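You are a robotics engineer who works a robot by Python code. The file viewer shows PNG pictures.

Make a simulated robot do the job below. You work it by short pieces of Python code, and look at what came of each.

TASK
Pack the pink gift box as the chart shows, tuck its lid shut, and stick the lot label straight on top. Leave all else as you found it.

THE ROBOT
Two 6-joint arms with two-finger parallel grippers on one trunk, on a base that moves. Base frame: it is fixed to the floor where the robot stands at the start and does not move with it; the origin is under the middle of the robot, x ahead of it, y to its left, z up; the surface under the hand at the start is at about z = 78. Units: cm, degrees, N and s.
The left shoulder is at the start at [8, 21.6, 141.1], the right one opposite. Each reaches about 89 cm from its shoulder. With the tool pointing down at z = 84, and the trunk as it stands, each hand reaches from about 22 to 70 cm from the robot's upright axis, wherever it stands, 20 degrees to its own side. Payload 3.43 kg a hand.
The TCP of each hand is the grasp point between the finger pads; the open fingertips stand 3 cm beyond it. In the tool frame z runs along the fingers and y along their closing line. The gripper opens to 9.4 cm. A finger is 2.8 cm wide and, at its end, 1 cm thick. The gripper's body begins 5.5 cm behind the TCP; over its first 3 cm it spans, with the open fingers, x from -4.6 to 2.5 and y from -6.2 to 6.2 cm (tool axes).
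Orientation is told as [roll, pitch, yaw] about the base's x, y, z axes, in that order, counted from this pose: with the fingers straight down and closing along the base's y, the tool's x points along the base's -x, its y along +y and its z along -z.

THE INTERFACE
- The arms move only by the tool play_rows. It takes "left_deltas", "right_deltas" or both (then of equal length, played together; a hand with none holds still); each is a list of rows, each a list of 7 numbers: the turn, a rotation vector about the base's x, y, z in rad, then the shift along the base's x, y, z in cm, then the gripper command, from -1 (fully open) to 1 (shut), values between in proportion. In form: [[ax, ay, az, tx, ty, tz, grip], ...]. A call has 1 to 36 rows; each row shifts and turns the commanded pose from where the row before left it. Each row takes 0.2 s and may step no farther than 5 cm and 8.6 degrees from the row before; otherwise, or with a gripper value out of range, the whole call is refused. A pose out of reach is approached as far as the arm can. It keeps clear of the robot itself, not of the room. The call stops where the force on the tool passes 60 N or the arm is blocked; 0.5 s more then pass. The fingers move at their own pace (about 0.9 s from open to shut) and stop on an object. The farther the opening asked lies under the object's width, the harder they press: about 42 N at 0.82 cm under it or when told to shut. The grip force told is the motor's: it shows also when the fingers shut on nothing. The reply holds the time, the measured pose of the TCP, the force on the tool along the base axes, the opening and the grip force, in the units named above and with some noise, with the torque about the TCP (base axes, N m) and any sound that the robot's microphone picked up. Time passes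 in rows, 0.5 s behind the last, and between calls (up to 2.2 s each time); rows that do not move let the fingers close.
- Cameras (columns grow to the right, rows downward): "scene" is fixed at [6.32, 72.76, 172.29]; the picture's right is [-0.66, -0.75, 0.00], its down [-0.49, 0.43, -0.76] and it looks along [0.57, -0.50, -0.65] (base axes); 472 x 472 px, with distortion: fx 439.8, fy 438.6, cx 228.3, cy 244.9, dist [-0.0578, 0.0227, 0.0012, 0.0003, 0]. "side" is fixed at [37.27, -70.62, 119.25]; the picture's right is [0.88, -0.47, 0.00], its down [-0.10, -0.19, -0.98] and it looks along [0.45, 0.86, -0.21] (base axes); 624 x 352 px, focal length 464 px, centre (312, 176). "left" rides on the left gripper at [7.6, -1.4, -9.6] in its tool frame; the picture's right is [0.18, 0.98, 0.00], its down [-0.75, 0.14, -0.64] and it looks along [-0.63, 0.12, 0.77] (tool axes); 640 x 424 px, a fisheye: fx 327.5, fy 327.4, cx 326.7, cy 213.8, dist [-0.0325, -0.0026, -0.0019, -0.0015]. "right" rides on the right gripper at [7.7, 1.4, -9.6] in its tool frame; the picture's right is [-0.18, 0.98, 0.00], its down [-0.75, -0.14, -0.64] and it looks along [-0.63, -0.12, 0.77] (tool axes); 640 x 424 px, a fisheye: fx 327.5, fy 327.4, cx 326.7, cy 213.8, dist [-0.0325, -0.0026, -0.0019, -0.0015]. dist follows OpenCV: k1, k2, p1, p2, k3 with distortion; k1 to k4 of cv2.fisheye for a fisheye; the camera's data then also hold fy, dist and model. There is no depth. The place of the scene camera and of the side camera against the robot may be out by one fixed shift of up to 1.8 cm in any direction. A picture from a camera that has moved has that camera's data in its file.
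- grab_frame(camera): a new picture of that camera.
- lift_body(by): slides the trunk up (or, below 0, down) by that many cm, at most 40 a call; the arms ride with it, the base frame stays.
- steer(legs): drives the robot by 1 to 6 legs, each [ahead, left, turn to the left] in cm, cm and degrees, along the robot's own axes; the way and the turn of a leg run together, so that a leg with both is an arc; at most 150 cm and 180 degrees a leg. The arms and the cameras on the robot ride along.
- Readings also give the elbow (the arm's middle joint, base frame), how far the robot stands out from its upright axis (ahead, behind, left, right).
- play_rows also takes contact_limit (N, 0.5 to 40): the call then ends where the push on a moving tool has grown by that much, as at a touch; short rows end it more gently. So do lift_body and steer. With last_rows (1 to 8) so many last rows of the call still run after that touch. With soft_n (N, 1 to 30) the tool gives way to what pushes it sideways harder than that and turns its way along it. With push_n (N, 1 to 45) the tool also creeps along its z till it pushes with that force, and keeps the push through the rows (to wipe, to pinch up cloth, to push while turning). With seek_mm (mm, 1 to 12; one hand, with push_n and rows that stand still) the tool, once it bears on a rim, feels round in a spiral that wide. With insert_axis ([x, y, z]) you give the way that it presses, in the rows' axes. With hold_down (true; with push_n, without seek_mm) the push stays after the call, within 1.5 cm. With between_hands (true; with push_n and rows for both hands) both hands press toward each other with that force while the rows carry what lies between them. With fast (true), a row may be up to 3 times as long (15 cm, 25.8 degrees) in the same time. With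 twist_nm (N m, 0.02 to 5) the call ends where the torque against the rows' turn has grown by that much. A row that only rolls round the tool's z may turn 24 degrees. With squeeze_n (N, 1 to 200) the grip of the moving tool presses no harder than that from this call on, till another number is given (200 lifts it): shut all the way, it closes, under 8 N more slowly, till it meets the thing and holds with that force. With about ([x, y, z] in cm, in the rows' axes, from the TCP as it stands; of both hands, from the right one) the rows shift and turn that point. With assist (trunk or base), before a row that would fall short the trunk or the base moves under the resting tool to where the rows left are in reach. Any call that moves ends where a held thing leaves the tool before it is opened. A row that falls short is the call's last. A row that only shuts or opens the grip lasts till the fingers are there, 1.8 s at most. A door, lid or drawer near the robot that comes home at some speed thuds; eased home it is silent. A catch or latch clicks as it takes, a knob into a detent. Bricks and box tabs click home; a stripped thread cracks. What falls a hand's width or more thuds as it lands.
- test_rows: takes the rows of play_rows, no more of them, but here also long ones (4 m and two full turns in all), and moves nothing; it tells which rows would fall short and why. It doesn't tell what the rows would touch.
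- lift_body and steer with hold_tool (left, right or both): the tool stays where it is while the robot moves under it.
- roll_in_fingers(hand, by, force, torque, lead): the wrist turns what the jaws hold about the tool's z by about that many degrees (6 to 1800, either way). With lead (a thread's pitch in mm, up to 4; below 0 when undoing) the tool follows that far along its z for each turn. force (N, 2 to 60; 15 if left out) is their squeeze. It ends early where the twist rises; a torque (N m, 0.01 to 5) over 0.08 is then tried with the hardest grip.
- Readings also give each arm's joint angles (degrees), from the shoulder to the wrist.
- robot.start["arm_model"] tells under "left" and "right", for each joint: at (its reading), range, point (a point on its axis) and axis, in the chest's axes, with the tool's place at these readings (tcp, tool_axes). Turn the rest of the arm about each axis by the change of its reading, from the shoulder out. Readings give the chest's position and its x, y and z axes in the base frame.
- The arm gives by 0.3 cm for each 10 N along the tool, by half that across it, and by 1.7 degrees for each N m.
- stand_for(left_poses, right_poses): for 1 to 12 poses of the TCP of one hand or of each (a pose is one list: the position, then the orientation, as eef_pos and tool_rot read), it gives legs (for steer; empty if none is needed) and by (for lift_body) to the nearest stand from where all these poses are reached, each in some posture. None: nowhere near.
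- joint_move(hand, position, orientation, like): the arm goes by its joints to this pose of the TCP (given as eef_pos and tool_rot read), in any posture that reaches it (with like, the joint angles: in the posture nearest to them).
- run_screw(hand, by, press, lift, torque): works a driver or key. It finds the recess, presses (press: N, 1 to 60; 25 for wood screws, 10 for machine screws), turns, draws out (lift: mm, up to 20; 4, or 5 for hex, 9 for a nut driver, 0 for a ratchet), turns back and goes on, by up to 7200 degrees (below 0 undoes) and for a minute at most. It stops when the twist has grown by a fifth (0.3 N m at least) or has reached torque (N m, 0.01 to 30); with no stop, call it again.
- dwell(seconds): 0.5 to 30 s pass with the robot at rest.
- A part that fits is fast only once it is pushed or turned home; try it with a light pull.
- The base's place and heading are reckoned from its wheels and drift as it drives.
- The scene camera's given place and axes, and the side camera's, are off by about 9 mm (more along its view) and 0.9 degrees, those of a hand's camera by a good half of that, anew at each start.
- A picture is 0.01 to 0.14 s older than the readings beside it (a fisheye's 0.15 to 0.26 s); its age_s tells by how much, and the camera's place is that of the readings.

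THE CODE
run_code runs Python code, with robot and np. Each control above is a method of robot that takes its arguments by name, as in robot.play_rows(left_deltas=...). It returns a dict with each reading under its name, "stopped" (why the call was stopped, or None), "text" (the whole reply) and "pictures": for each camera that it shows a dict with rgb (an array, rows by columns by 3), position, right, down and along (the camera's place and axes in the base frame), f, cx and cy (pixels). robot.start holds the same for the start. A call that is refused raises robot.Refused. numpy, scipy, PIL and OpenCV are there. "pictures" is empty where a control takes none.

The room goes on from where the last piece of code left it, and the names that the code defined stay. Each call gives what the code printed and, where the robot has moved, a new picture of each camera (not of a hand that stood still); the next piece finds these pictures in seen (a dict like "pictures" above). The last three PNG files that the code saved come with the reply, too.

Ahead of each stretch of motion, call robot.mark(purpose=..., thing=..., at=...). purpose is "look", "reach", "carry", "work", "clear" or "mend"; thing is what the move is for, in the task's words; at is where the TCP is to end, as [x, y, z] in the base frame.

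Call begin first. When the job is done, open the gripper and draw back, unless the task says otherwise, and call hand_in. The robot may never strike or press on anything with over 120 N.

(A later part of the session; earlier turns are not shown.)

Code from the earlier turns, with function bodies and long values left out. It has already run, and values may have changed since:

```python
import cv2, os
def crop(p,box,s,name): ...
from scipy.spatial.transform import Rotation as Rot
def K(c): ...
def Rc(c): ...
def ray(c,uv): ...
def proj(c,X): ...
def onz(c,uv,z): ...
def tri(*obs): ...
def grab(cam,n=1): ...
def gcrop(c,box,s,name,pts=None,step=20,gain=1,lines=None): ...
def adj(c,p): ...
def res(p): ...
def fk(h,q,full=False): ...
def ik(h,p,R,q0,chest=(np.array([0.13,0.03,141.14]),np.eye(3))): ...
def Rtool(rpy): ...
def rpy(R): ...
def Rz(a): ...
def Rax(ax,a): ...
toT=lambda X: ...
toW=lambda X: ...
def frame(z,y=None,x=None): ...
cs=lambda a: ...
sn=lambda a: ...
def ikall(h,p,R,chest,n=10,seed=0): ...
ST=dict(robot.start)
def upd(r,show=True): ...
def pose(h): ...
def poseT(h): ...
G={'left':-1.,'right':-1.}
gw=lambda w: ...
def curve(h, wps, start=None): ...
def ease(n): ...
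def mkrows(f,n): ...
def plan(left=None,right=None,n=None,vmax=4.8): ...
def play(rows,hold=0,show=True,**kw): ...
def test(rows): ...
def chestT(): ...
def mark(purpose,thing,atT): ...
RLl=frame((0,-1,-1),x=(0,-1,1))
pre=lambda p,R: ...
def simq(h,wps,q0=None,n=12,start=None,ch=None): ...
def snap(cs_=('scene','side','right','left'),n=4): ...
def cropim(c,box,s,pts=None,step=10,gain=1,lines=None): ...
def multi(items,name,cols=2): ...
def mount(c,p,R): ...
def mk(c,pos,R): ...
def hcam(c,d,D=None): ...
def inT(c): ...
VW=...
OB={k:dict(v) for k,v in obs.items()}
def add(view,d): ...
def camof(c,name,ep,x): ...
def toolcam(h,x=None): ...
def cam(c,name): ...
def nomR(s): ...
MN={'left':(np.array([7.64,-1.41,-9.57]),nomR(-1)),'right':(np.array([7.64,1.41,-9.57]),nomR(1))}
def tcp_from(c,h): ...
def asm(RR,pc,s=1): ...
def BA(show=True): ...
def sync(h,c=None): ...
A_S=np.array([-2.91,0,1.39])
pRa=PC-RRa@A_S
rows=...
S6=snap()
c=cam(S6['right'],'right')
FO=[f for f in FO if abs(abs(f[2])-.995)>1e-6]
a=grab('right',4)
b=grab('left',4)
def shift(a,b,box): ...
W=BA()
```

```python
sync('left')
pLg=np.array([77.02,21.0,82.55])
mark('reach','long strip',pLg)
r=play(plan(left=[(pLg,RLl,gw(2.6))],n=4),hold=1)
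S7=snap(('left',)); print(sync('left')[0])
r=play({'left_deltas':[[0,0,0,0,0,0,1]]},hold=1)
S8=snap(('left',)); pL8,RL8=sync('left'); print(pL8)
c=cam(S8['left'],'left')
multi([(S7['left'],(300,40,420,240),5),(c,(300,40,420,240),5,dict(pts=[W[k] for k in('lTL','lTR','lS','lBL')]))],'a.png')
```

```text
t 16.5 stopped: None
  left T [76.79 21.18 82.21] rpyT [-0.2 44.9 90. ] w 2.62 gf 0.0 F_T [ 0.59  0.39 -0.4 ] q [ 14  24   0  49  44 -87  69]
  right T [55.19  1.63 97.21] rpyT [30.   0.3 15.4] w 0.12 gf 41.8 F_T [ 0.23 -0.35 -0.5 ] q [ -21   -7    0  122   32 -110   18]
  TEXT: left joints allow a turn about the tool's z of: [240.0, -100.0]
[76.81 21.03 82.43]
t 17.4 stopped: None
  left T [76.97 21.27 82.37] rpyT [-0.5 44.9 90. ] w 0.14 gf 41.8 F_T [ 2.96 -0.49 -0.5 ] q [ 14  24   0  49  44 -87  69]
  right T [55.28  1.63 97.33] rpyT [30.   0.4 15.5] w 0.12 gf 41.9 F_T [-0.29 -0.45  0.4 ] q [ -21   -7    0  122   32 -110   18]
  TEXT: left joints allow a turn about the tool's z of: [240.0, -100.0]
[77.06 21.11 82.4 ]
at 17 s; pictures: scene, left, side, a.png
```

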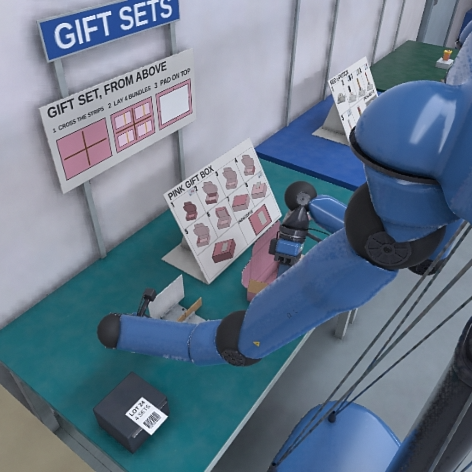

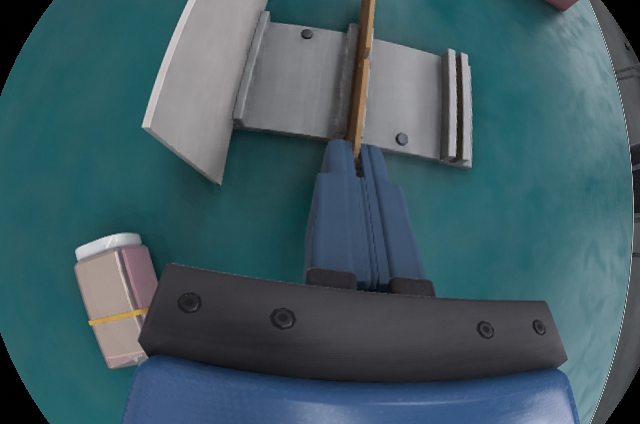

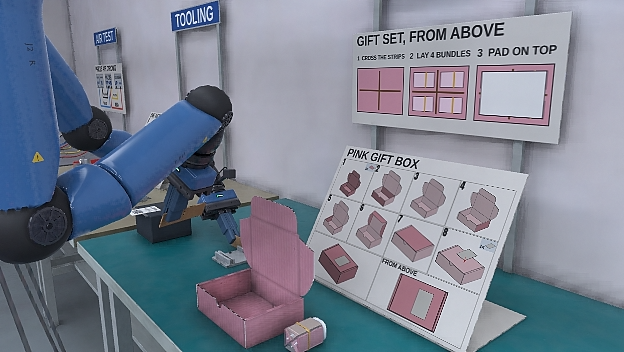

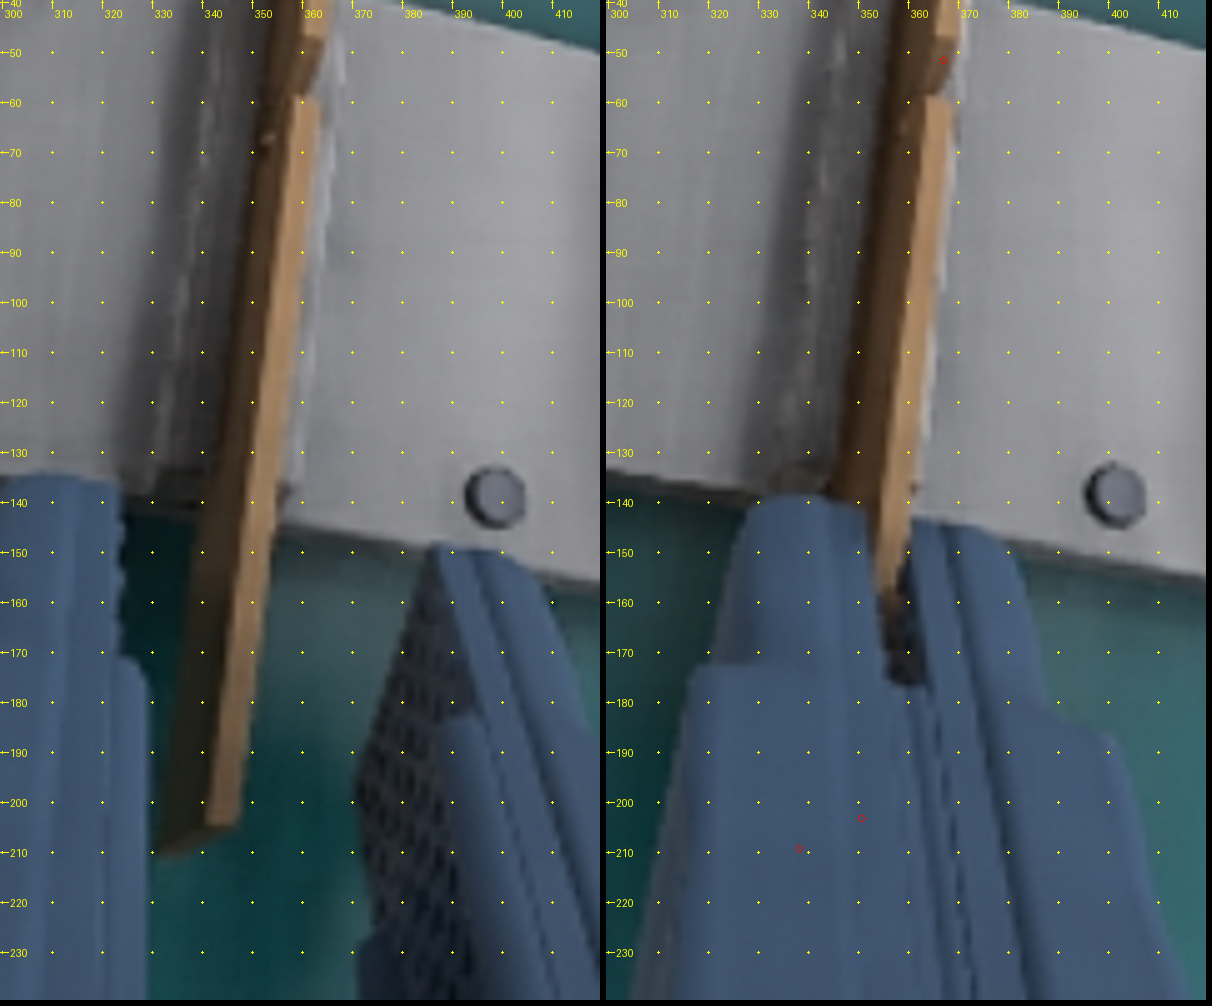

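```python
B_S=RL8.T@(np.array([77.03,13.66,81.68])-pL8); B_S[1]=0
bt=RL8.T@np.array([0,-1.,0]); bt[1]=0; bt/=np.linalg.norm(bt); nt=np.array([bt[2],0,-bt[0]]); print(B_S,bt,nt,RL8.T@[0,0,1])
pR,RR=sync('right')
n_=-RR[:,2]; a_=-RR[:,0]; b_=-RR[:,1]; PA=pR+RR@A_S
RLa=np.c_[b_,-n_,np.cross(b_,-n_)]@np.c_[bt,nt,np.cross(bt,nt)].T
def Lat(gap,da=0,db=0): return PA+gap*n_+da*a_+db*b_-RLa@B_S
ch=chestT(); q0=np.array(ST['left_joint angles']); q1,e=ik('left',Lat(1.6),RLa,[14,-18,0,89,105,-93,-109],ch); print(q1,e,Lat(1.6))
oq=lambda t:ch[1]@fk('left',q0+(q1-q0)*t)[1]
wps=[(pL8+[.1,0,3.6],RL8),((73,23,91),oq(.1)),((67,24,95),oq(.35)),((63,22,98),oq(.65)),((61,18.5,100),oq(.9)),(Lat(1.7,3,-4),RLa),(Lat(1.5),RLa)]
def box_pts(lo,hi,k=3): return np.array(np.meshgrid(*[np.linspace(a,b,k) for a,b in zip(lo,hi)])).reshape(3,-1).T
def hand_pts(h,w):
    s=1 if h=='right' else -1; o=w/2
    P=[box_pts((-1.35,o,.6),(1.35,o+1,3)),box_pts((-1.35,-o-1,.6),(1.35,-o,3)),box_pts((-1.5,o,-5.5),(1.5,o+1.7,.6),4),box_pts((-1.5,-o-1.7,-5.5),(1.5,-o,.6),4),
       box_pts((-2.6,-5.4,-11),(2.6,5.4,-5.5),6),box_pts((-4.6,-2,-10.5),(-2.6,2,-6)),box_pts((-3.6,-3.6,-24),(3.6,3.6,-11),5)]
    Rm=MN[h][1]; P.append(MN[h][0]+box_pts((-2.2,-1.6,-3),(2.2,1.6,.2))@Rm)
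    return np.concatenate(P)
def dbox(P,lo,hi): return np.linalg.norm(np.maximum(np.maximum(np.array(lo)-P,P-np.array(hi)),0),axis=1).min()
OBST={'lid':((67.3,-22.7,83),(67.8,.4,93.9)),'tuck':((67.3,-18.4,93.9),(67.8,-3.9,98.2)),'box':((56.3,-19.5,78),(67.8,-2.7,82.9)),'pad':((82.8,7,78),(83.1,20.4,87.7)),'disp':((59,36.1,78),(74,48,85.6)),'b1':((83.5,24,78),(90,31.5,82.3)),'rack':((69.5,10,78),(84.5,17.3,80)),'table':((48.6,-60,70),(110,70,78.1))}
from scipy.spatial import cKDTree
def sweep(h,wps,w,extra=None,other=None,n=40,start=None,skip=()):
    f,L=curve(h,wps,start); P=hand_pts(h,w); best={}
    if extra is not None: P=np.r_[P,extra]
    kd=cKDTree(other) if other is not None else None
    for t in np.linspace(0,1,n+1):
        p,R,g=f(t); Q=p+P@R.T
        d={k:dbox(Q,*b) for k,b in OBST.items() if k not in skip}
        if kd: d['other']=kd.query(Q)[0].min()
        for k,v in d.items():
            if k not in best or v<best[k][0]: best[k]=(round(float(v),1),round(float(t),2))
    print(h,best)
Bp=np.array([B_S+bt*s-nt*t for s in np.linspace(-7,7,15) for t in(0,1.6,3.2)])
Ap=np.array([A_S+np.array([s,0,t]) for s in np.linspace(-5,5,11) for t in(0,1.6,3.2)])
sweep('left',wps,.2,Bp,pR+np.r_[hand_pts('right',.2),Ap]@RR.T)
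rows=plan(left=wps); test(rows); simq('left',wps)
```

```text
[4.76 0.   5.78] [0.71 0.   0.71] [ 0.71  0.   -0.71] [ 0.71 -0.01 -0.71]
[   9.47  -20.78    0.     97.78  106.04  -87.44 -103.75] 2.5461401728992954e-14 [ 56.25   8.79 100.48]
left {'lid': (5.9, 0.9), 'tuck': (6.1, 0.95), 'box': (10.9, 1.0), 'pad': (2.9, 0.0), 'disp': (4.5, 0.0), 'b1': (2.4, 0.0), 'rack': (0.0, 0.0), 'table': (0.4, 0.0), 'other': (0.3, 0.85)}
27 rows: every row is in reach
l [77.1 21.1 82.4] [ 14.  24.   0.  49.  44. -87.  69.] 
l [75.2 22.1 89.4] [ 16.  17.   0.  72.  47. -99.  68.] 
l [71.6 23.3 92.1] [  21.   11.    0.   83.   53. -104.   54.] 
l [69.3 23.8 93.6] [  25.    7.    0.   87.   58. -106.   39.] 
l [67.4 24.  94.7] [  28.    5.    0.   89.   64. -109.   23.] 
l [65.9 23.9 95.8] [  30.    2.    0.   91.   69. -109.    8.] 
l [64.7 23.3 96.7] [  31.   -1.    0.   93.   74. -109.   -8.] 
l [63.6 22.5 97.5] [  32.   -3.    0.   93.   80. -109.  -23.] 
l [62.7 21.7 98.3] [  32.   -5.    0.   92.   85. -108.  -39.] 
l [62.1 20.7 98.9] [  31.   -7.    0.   92.   90. -107.  -56.] 
l [61.4 19.3 99.6] [  30.   -8.    0.   91.   95. -105.  -72.] 
l [ 59.7  15.8 101.7] [  24.  -14.    0.   96.  101. -100.  -88.] 
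l [ 56.2   8.8 100.4] [  10.  -21.    0.   98.  106.  -88. -104.]
at 17 s; pictures: scene, side
```

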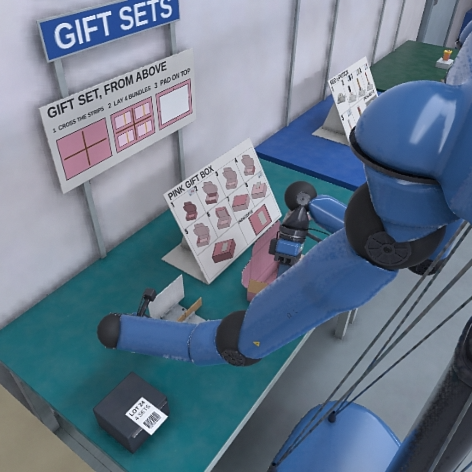

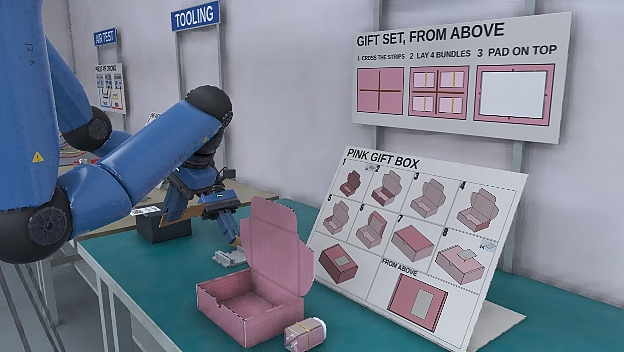

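```python
wps=[(pL8+[.1,0,3.6],RL8),((73,23,91),oq(.1)),((68,25,95),oq(.35)),((64.5,24.5,98),oq(.65)),((62,21.5,100),oq(.95)),(Lat(1.5,5,-4.5),RLa),(Lat(1.5),RLa)]
sweep('left',wps,.2,Bp,pR+np.r_[hand_pts('right',.2),Ap]@RR.T,n=80)
rows=plan(left=wps); test(rows)
```

```text
left {'lid': (4.6, 0.94), 'tuck': (4.9, 0.96), 'box': (10.9, 1.0), 'pad': (2.9, 0.0), 'disp': (4.5, 0.0), 'b1': (2.4, 0.0), 'rack': (0.0, 0.0), 'table': (0.4, 0.0), 'other': (0.9, 0.93)}
31 rows: every row is in reach
at 17 s; pictures: scene, side
```

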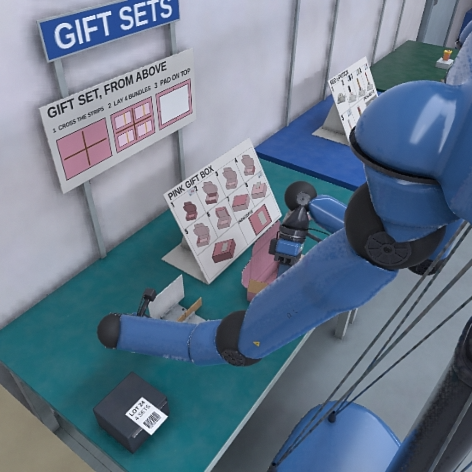

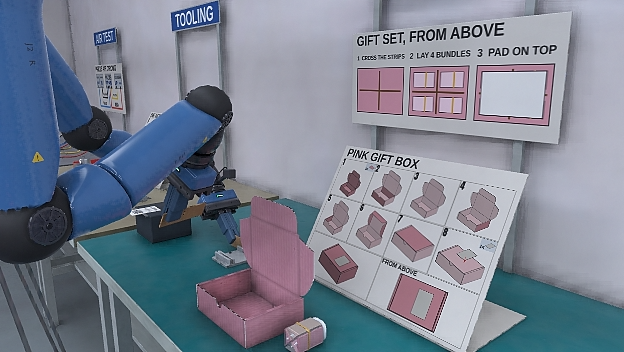

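```python
wps=wps[:5]+[(Lat(1.8,5.5,-3.5),RLa)]
sweep('left',wps,.2,Bp,pR+np.r_[hand_pts('right',.2),Ap]@RR.T,n=80)
mark('carry','long strip',Lat(1.5))
r=play(plan(left=wps),hold=1)
S9=snap(); pL,RL=sync('left'); pR,RR=sync('right')
def outlineA(p,R): return [p+R@(A_S+np.array(x)) for x in[(-4.97,0,0),(-.3,0,0),(-.13,0,1.6),(.13,0,1.6),(.3,0,0),(4.97,0,0),(4.97,0,3.25),(-4.97,0,3.25),(-4.97,0,0)]]
def outlineB(p,R): return [p+R@(B_S+bt*s-nt*t) for s,t in[(-7.05,0),(-.3,0),(-.13,1.6),(.13,1.6),(.3,0),(7.05,0),(7.05,3.25),(-7.05,3.25),(-7.05,0)]]
LN=[outlineA(pR,RR),outlineB(pL,RL)]
gcrop(cam(S9['left'],'left'),(280,0,580,200),4.4,'a.png',lines=LN,step=10)
gcrop(cam(S9['right'],'right'),(250,100,600,330),3.8,'b.png',lines=LN,step=10)
```

```text
left {'lid': (3.7, 1.0), 'tuck': (4.1, 1.0), 'box': (12.5, 0.1), 'pad': (2.9, 0.0), 'disp': (4.5, 0.0), 'b1': (2.4, 0.0), 'rack': (0.0, 0.0), 'table': (0.4, 0.0), 'other': (1.1, 0.99)}
t 23.5 stopped: None
  left T [ 60.67  13.27 102.51] rpyT [-177.1  -74.9  103. ] w 0.14 gf 41.8 F_T [-0.43 -0.12 -0.5 ] q [ 18 -14   0  96 105 -93 -96]
  right T [55.24  1.62 97.34] rpyT [29.9  0.2 15.4] w 0.12 gf 41.7 F_T [ 0.45 -0.29  0.1 ] q [ -21   -7    0  122   32 -110   18]
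  TEXT: left joints allow a turn about the tool's z of: [70.0, -260.0]
at 23 s; pictures: scene, left, side, a.png, b.png
```

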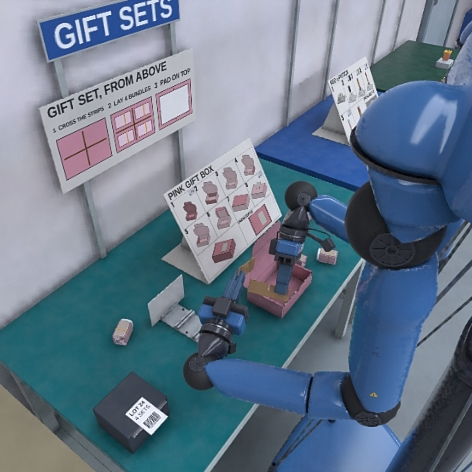

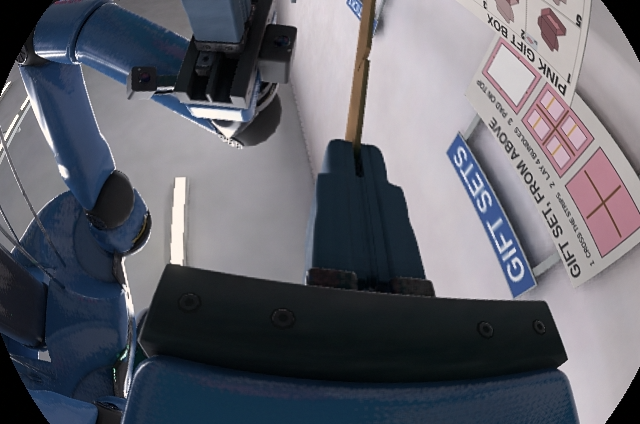

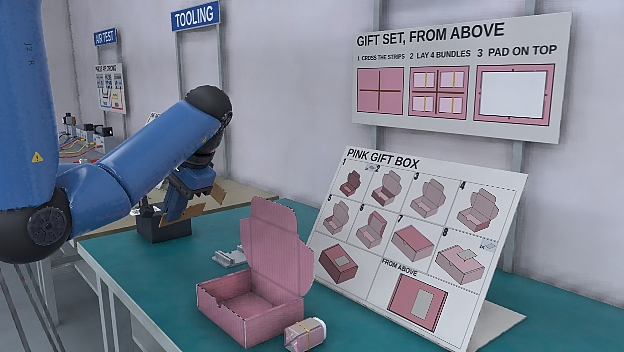

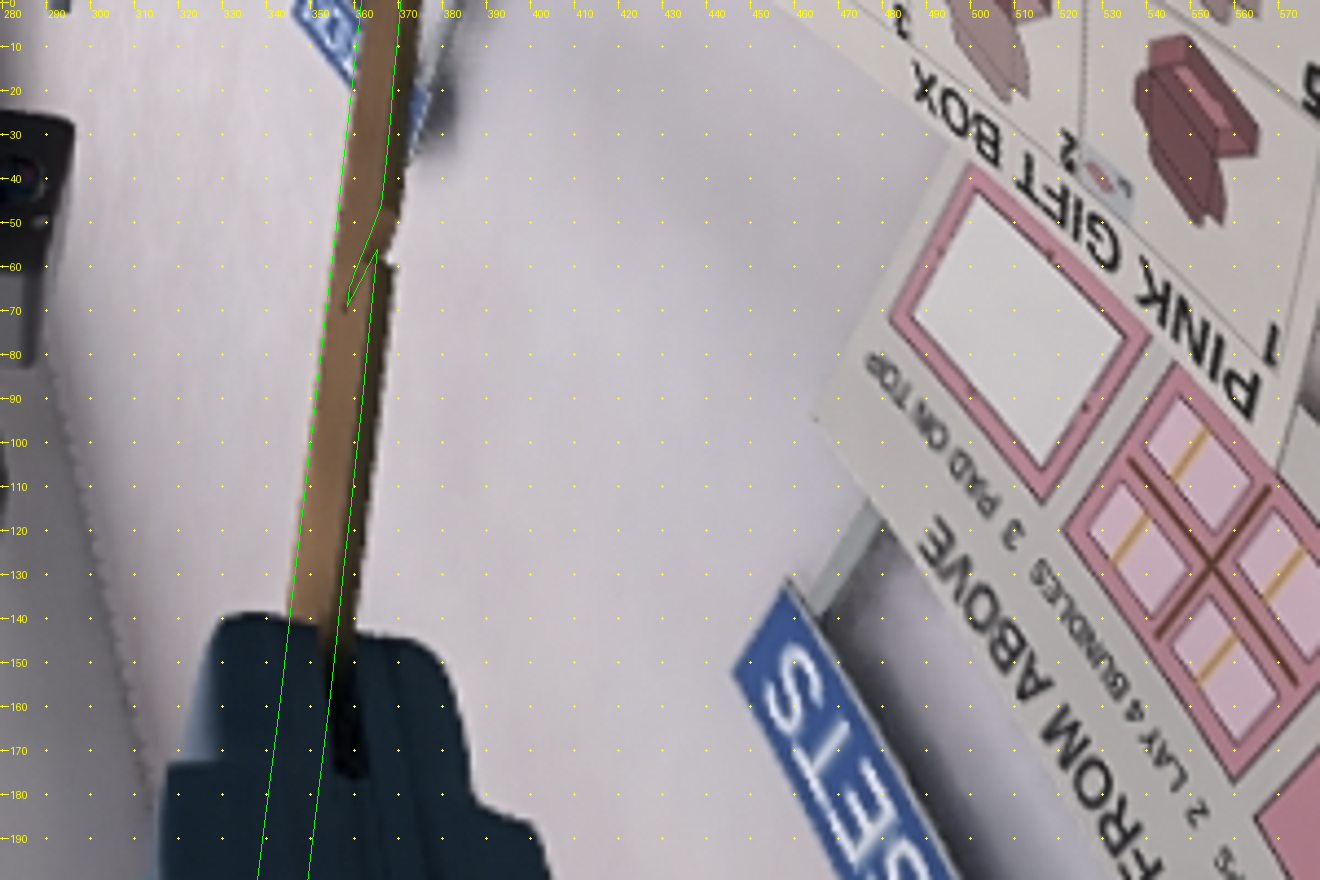

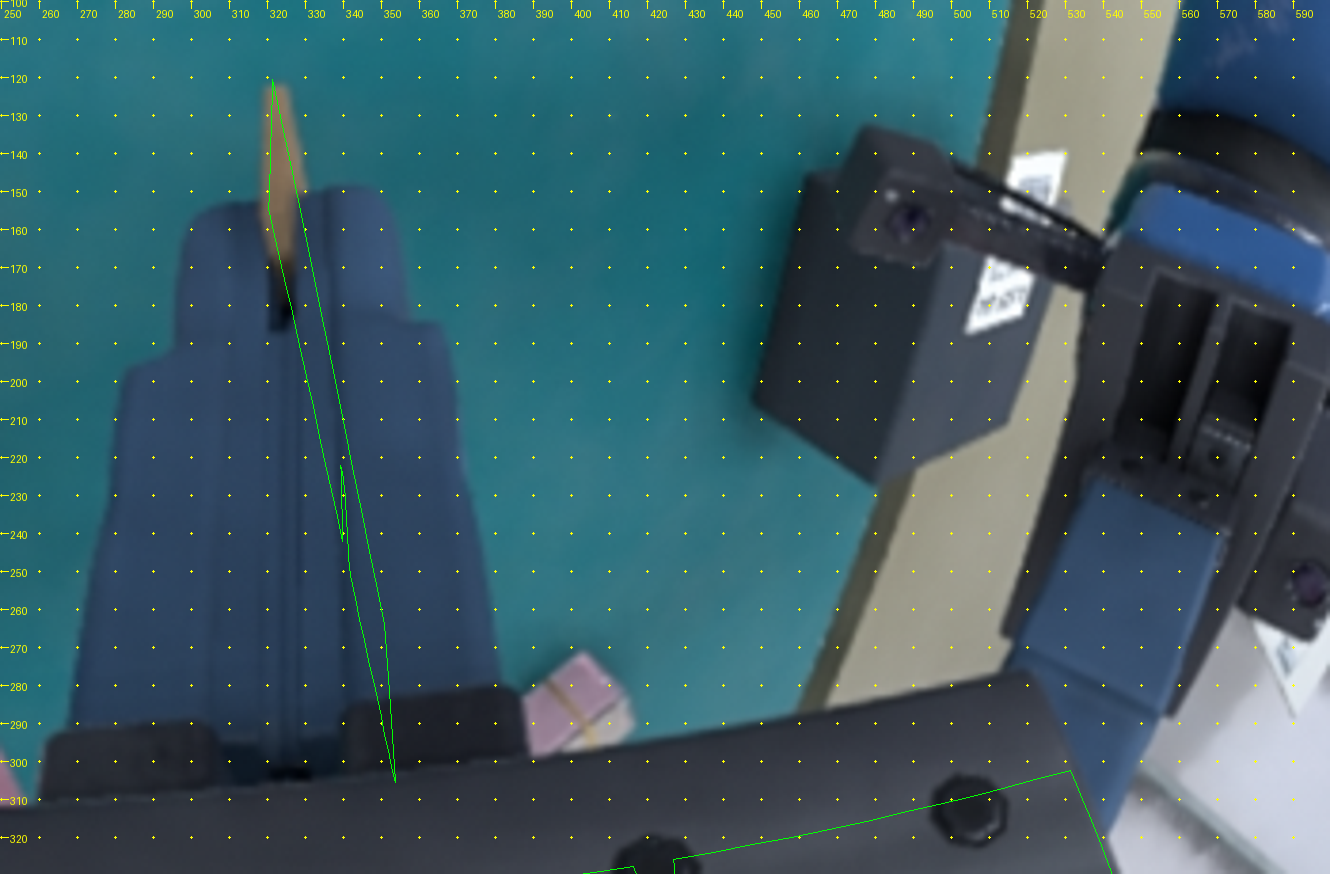

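```python
B_S=B_S-0.08*bt
n_=-RR[:,2]; a_=-RR[:,0]; b_=-RR[:,1]; PA=pR+RR@A_S
RLa=np.c_[b_,-n_,np.cross(b_,-n_)]@np.c_[bt,nt,np.cross(bt,nt)].T
mark('carry','long strip',Lat(0.9))
r=play(plan(left=[(Lat(0.9),RLa)],n=6),hold=2)
def lookx():
    global pL,RL,pR,RR
    S=snap(); pL,RL=sync('left',S['left']); pR,RR=sync('right',S['right'])
    d=pL+RL@B_S-(pR+RR@A_S); print('da,db,gap',np.array([d@a_,d@b_,d@n_]),'rot err',np.degrees(Rot.from_matrix(RL@RLa.T).as_rotvec())@np.c_[a_,b_,n_])
    LN=[outlineA(pR,RR),outlineB(pL,RL)]
    multi([(cam(S['left'],'left'),(320,0,410,100),8),(cam(S['left'],'left'),(320,0,410,100),8,dict(lines=LN))],'a.png')
    multi([(cam(S['right'],'right'),(180,190,520,320),4,dict(lines=LN)),(cam(S['left'],'left'),(220,0,560,130),4,dict(lines=LN))],'b.png',1)
    multi([(cam(S['side'],'side'),(150,180,230,240),8),(cam(S['scene'],'scene'),(240,260,310,320),8)],'c.png')
    return S
S10=lookx()
```

```text
t 25.2 stopped: None
  left T [56.33  8.9  99.36] rpyT [-178.9  -75.   104.4] w 0.14 gf 41.8 F_T [ 0.25 -0.77  0.3 ] q [  10  -20    0   95  106  -88 -106]
  right T [55.23  1.63 97.34] rpyT [29.9  0.2 15.4] w 0.12 gf 41.3 F_T [ 0.59 -0.12 -0.9 ] q [ -21   -7    0  122   32 -110   18]
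  TEXT: left joints allow a turn about the tool's z of: [60.0, -270.0]
da,db,gap [0.06 0.39 0.7 ] rot err [-0.03 -0.07  0.19]
at 25 s; pictures: scene, left, side, a.png, b.png, c.png
```

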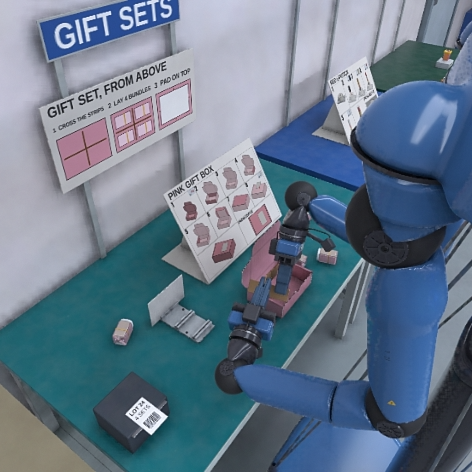

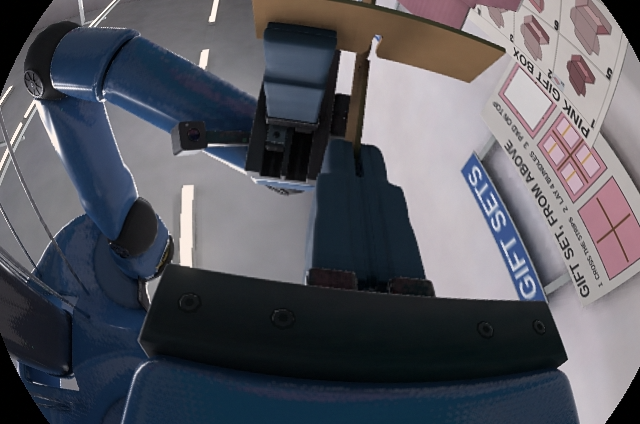

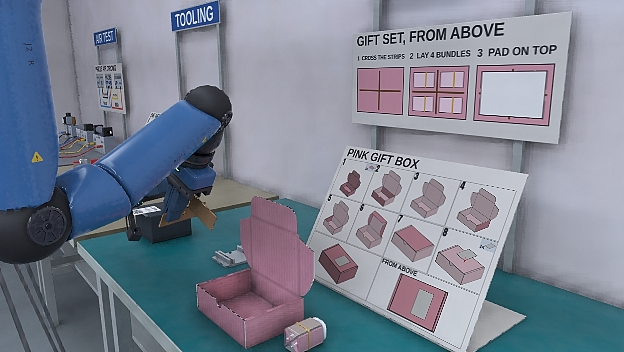

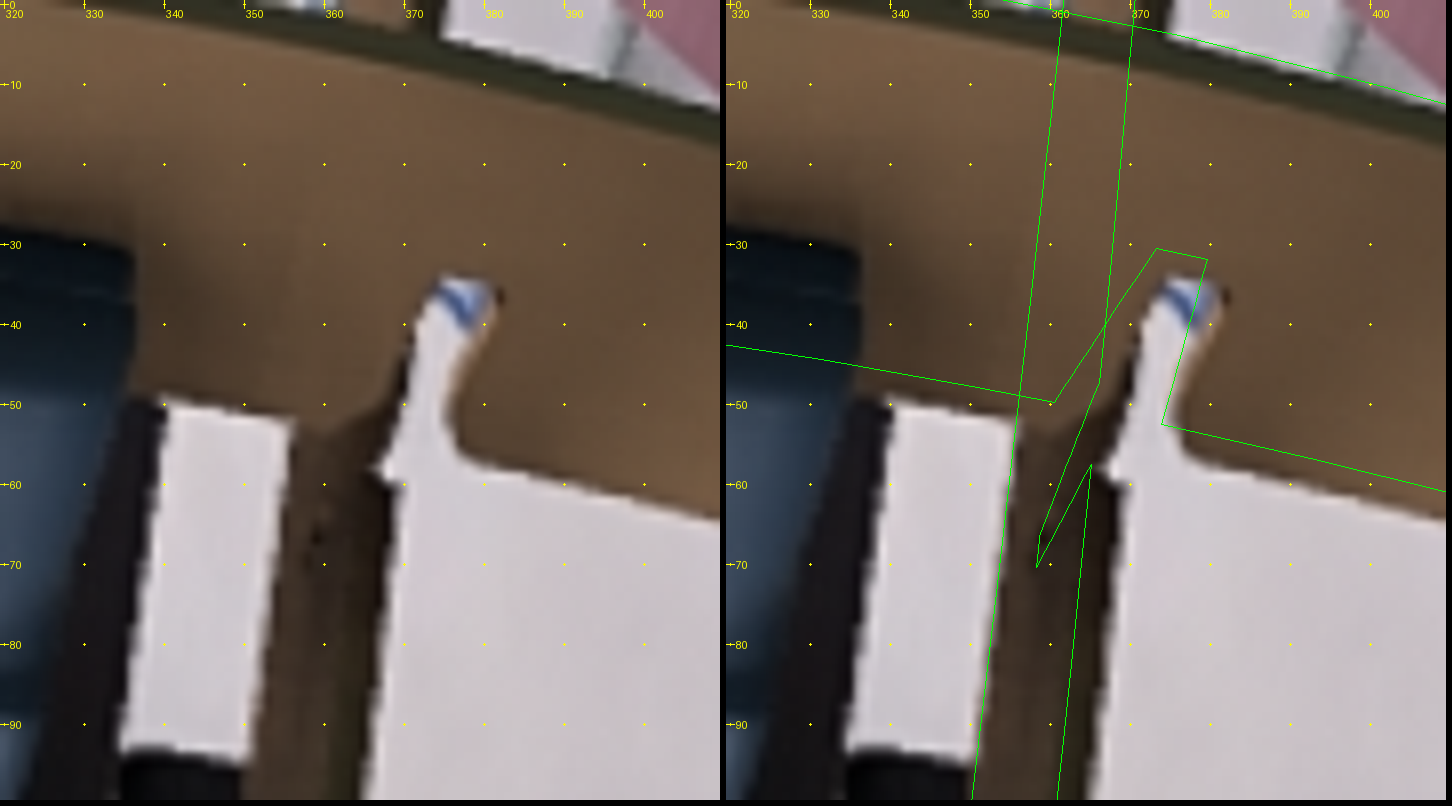

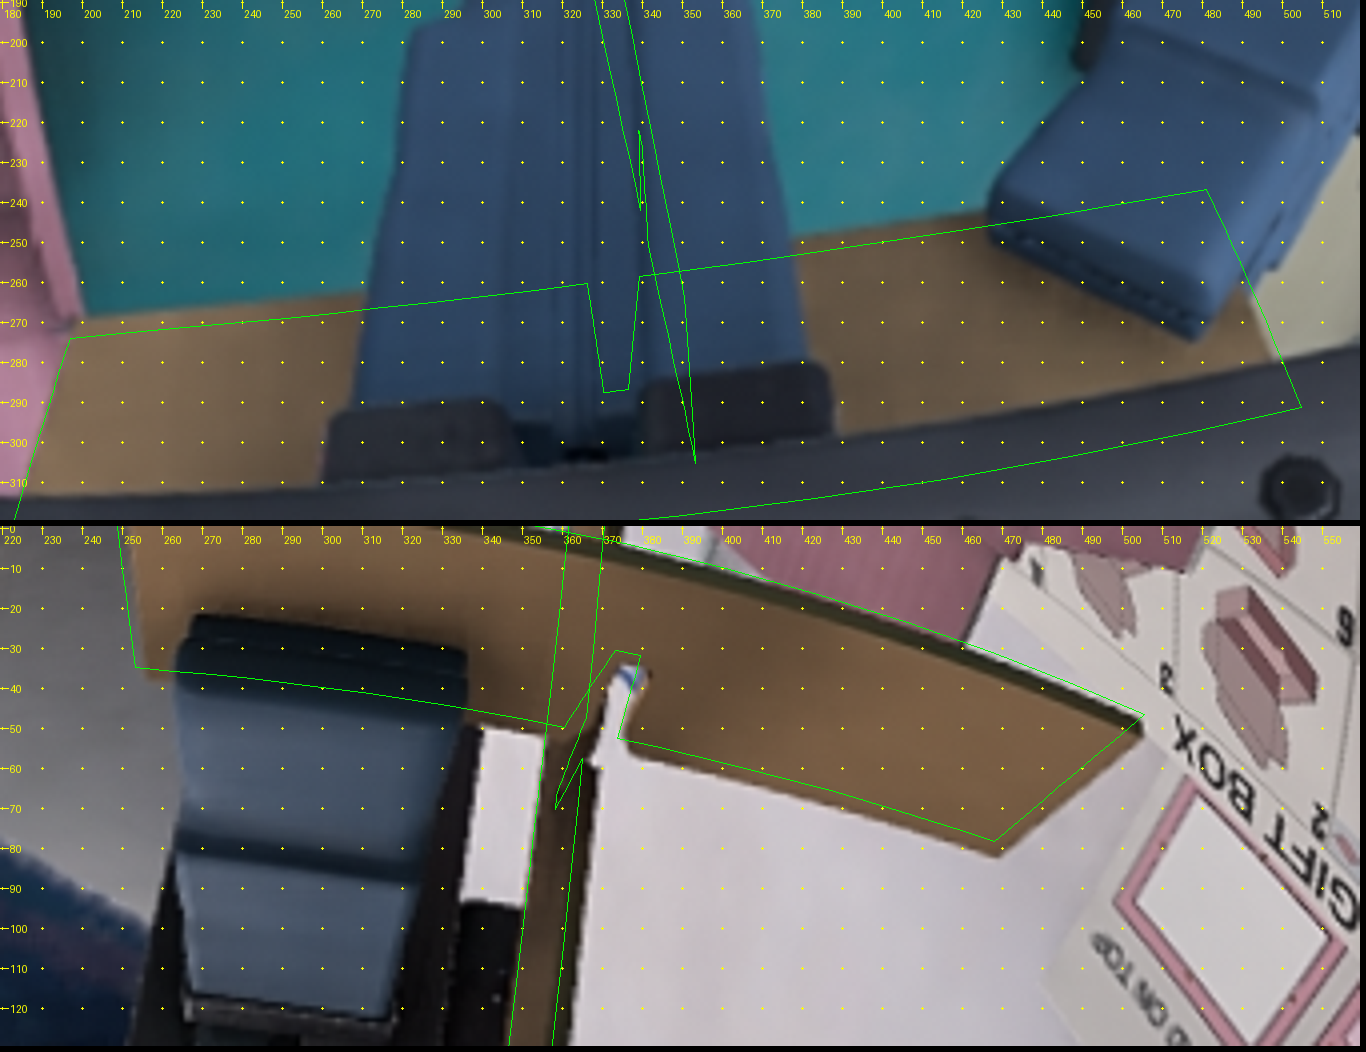

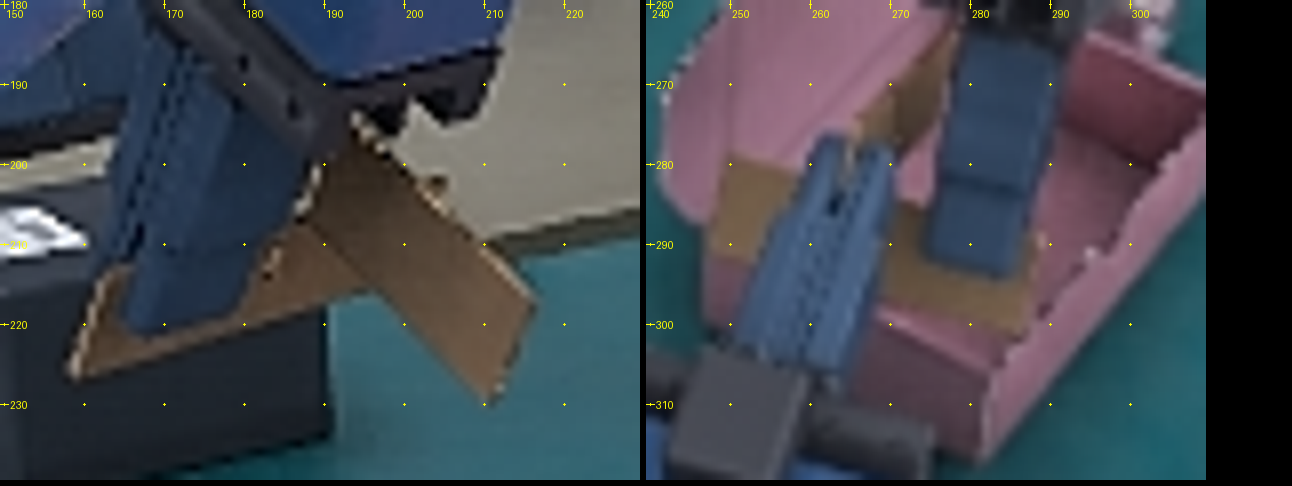

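```python
def rel(h,d,n=2,rot=(0,0,0),g=None):
    g=G[h] if g is None else g
    return {h+'_deltas':[[float(x) for x in np.r_[toW(np.radians(rot))/n,toW(d)/n,g]]]*n}
mark('work','cross the strips',Lat(-3.0))
r=play(rel('left',-0.39*b_-0.35*n_),hold=2)
S11=lookx()
```

```text
t 26.1 stopped: None
  left T [56.04  9.4  99.31] rpyT [-178.7  -75.   104.5] w 0.14 gf 42.4 F_T [-0.31 -0.04 -0.1 ] q [  11  -20    0   95  106  -89 -105]
  right T [55.23  1.63 97.34] rpyT [29.9  0.2 15.4] w 0.12 gf 42.0 F_T [ 0.8  -0.06  0.  ] q [ -21   -7    0  122   32 -110   18]
  TEXT: left joints allow a turn about the tool's z of: [60.0, -270.0]
da,db,gap [-0.08 -0.03  0.25] rot err [ 0.   -0.08  0.2 ]
at 26 s; pictures: scene, left, side, a.png, b.png, c.png
```

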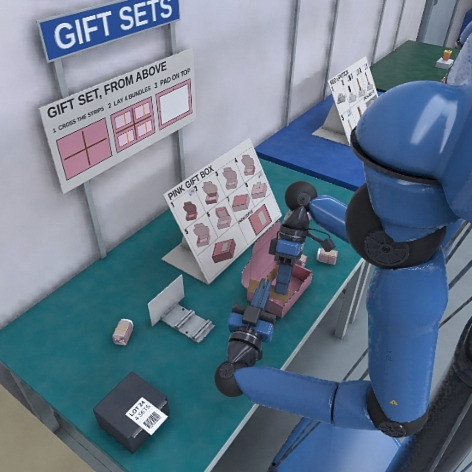

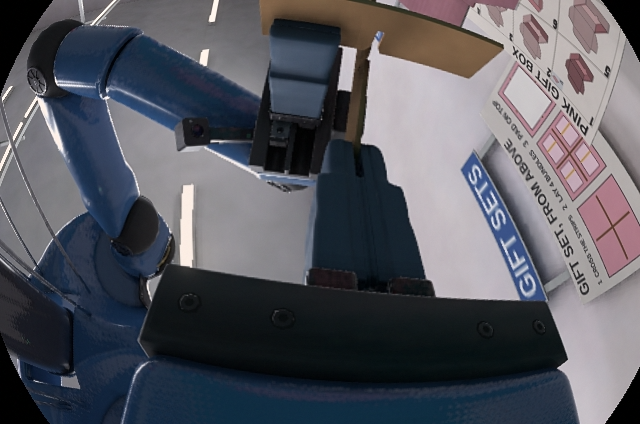

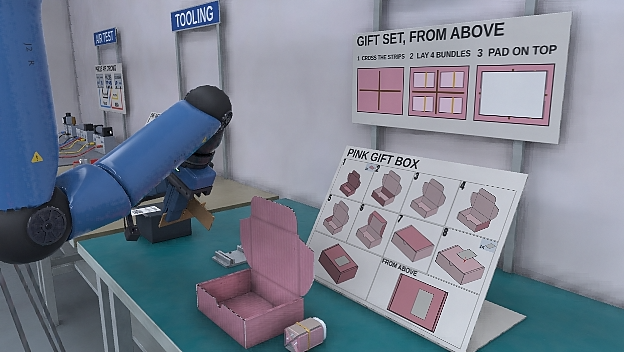

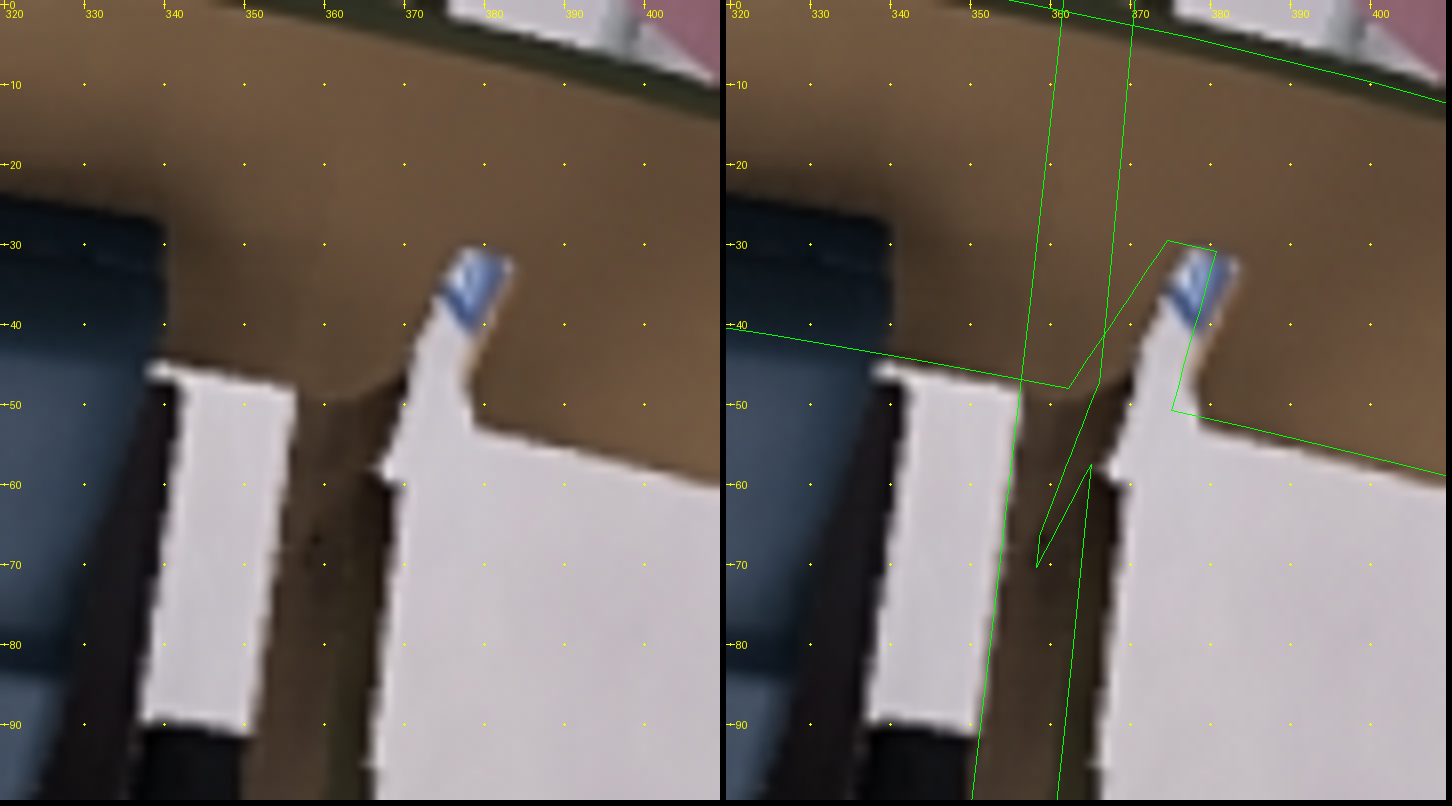

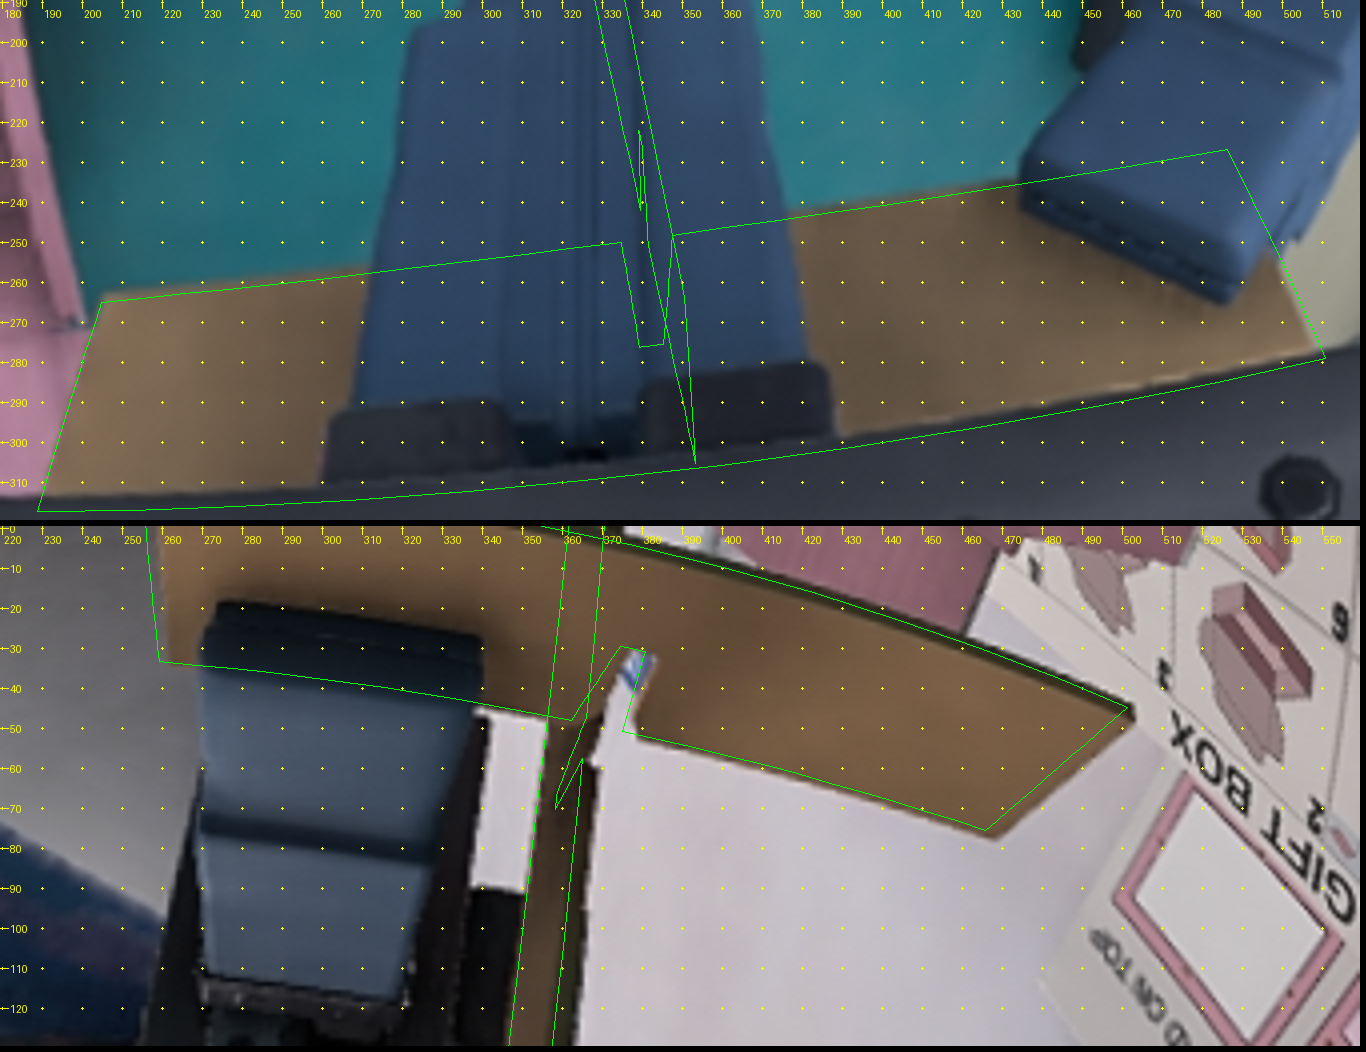

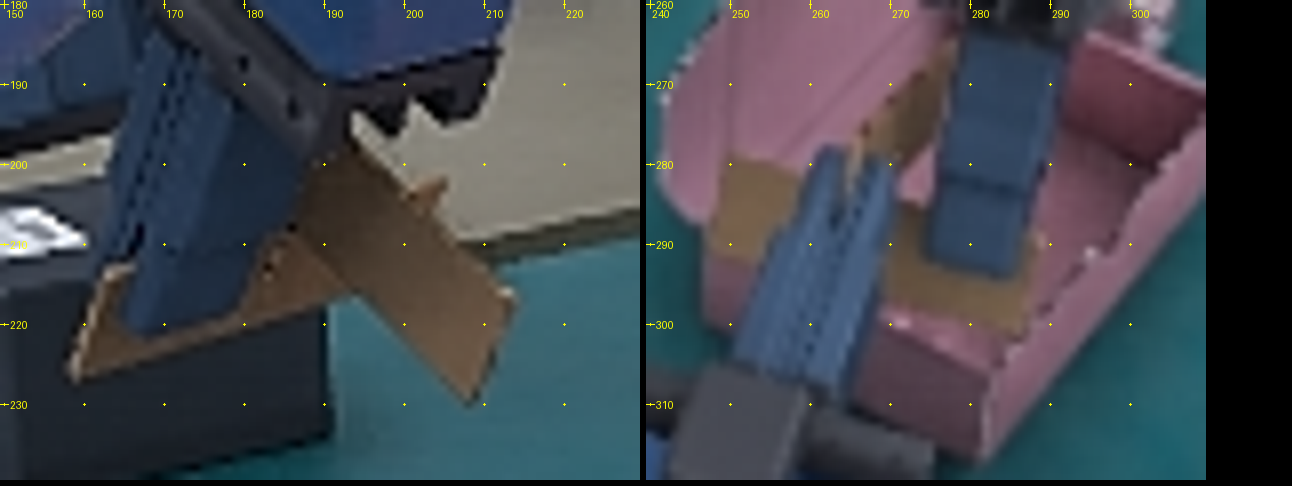

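```python
rows={'left_deltas':rel('left',0.13*a_-0.2*n_,1)['left_deltas']+rel('left',-3.3*n_,8)['left_deltas']}
r=play(rows,contact_limit=4)
S12=lookx()
print(toT(ST['left_wrist_force'])@np.c_[a_,b_,n_],toT(ST['right_wrist_force'])@np.c_[a_,b_,n_])
```

```text
t 28.2 stopped: stopped in row 8 (left hand): the force on the tool changed by as much as was asked; the commanded pose now lies on the row's line, as far along as the tool got
  left T [55.73 10.55 97.73] rpyT [-178.9  -75.   104.8] w 0.14 gf 42.1 F_T [0.43 0.63 0.2 ] q [  14  -19    0   92  105  -93 -107]
  right T [55.1   1.58 97.2 ] rpyT [30.   0.4 15.4] w 0.12 gf 42.0 F_T [-0.51 -0.51 -0.5 ] q [ -20   -7    0  122   32 -110   18]
  TEXT: left joints allow a turn about the tool's z of: [60.0, -280.0] | stopped in row 8 (left hand): the force on the tool changed by as much as was asked; the commanded pose now lies on the row's line, as far along as the tool got
da,db,gap [ 0.15 -0.26 -1.65] rot err [ 0.05 -0.24  0.31]
[ 0.58 -0.53 -0.07] [-0.62  0.56 -0.26]
at 28 s; pictures: scene, left, side, a.png, b.png, c.png
```

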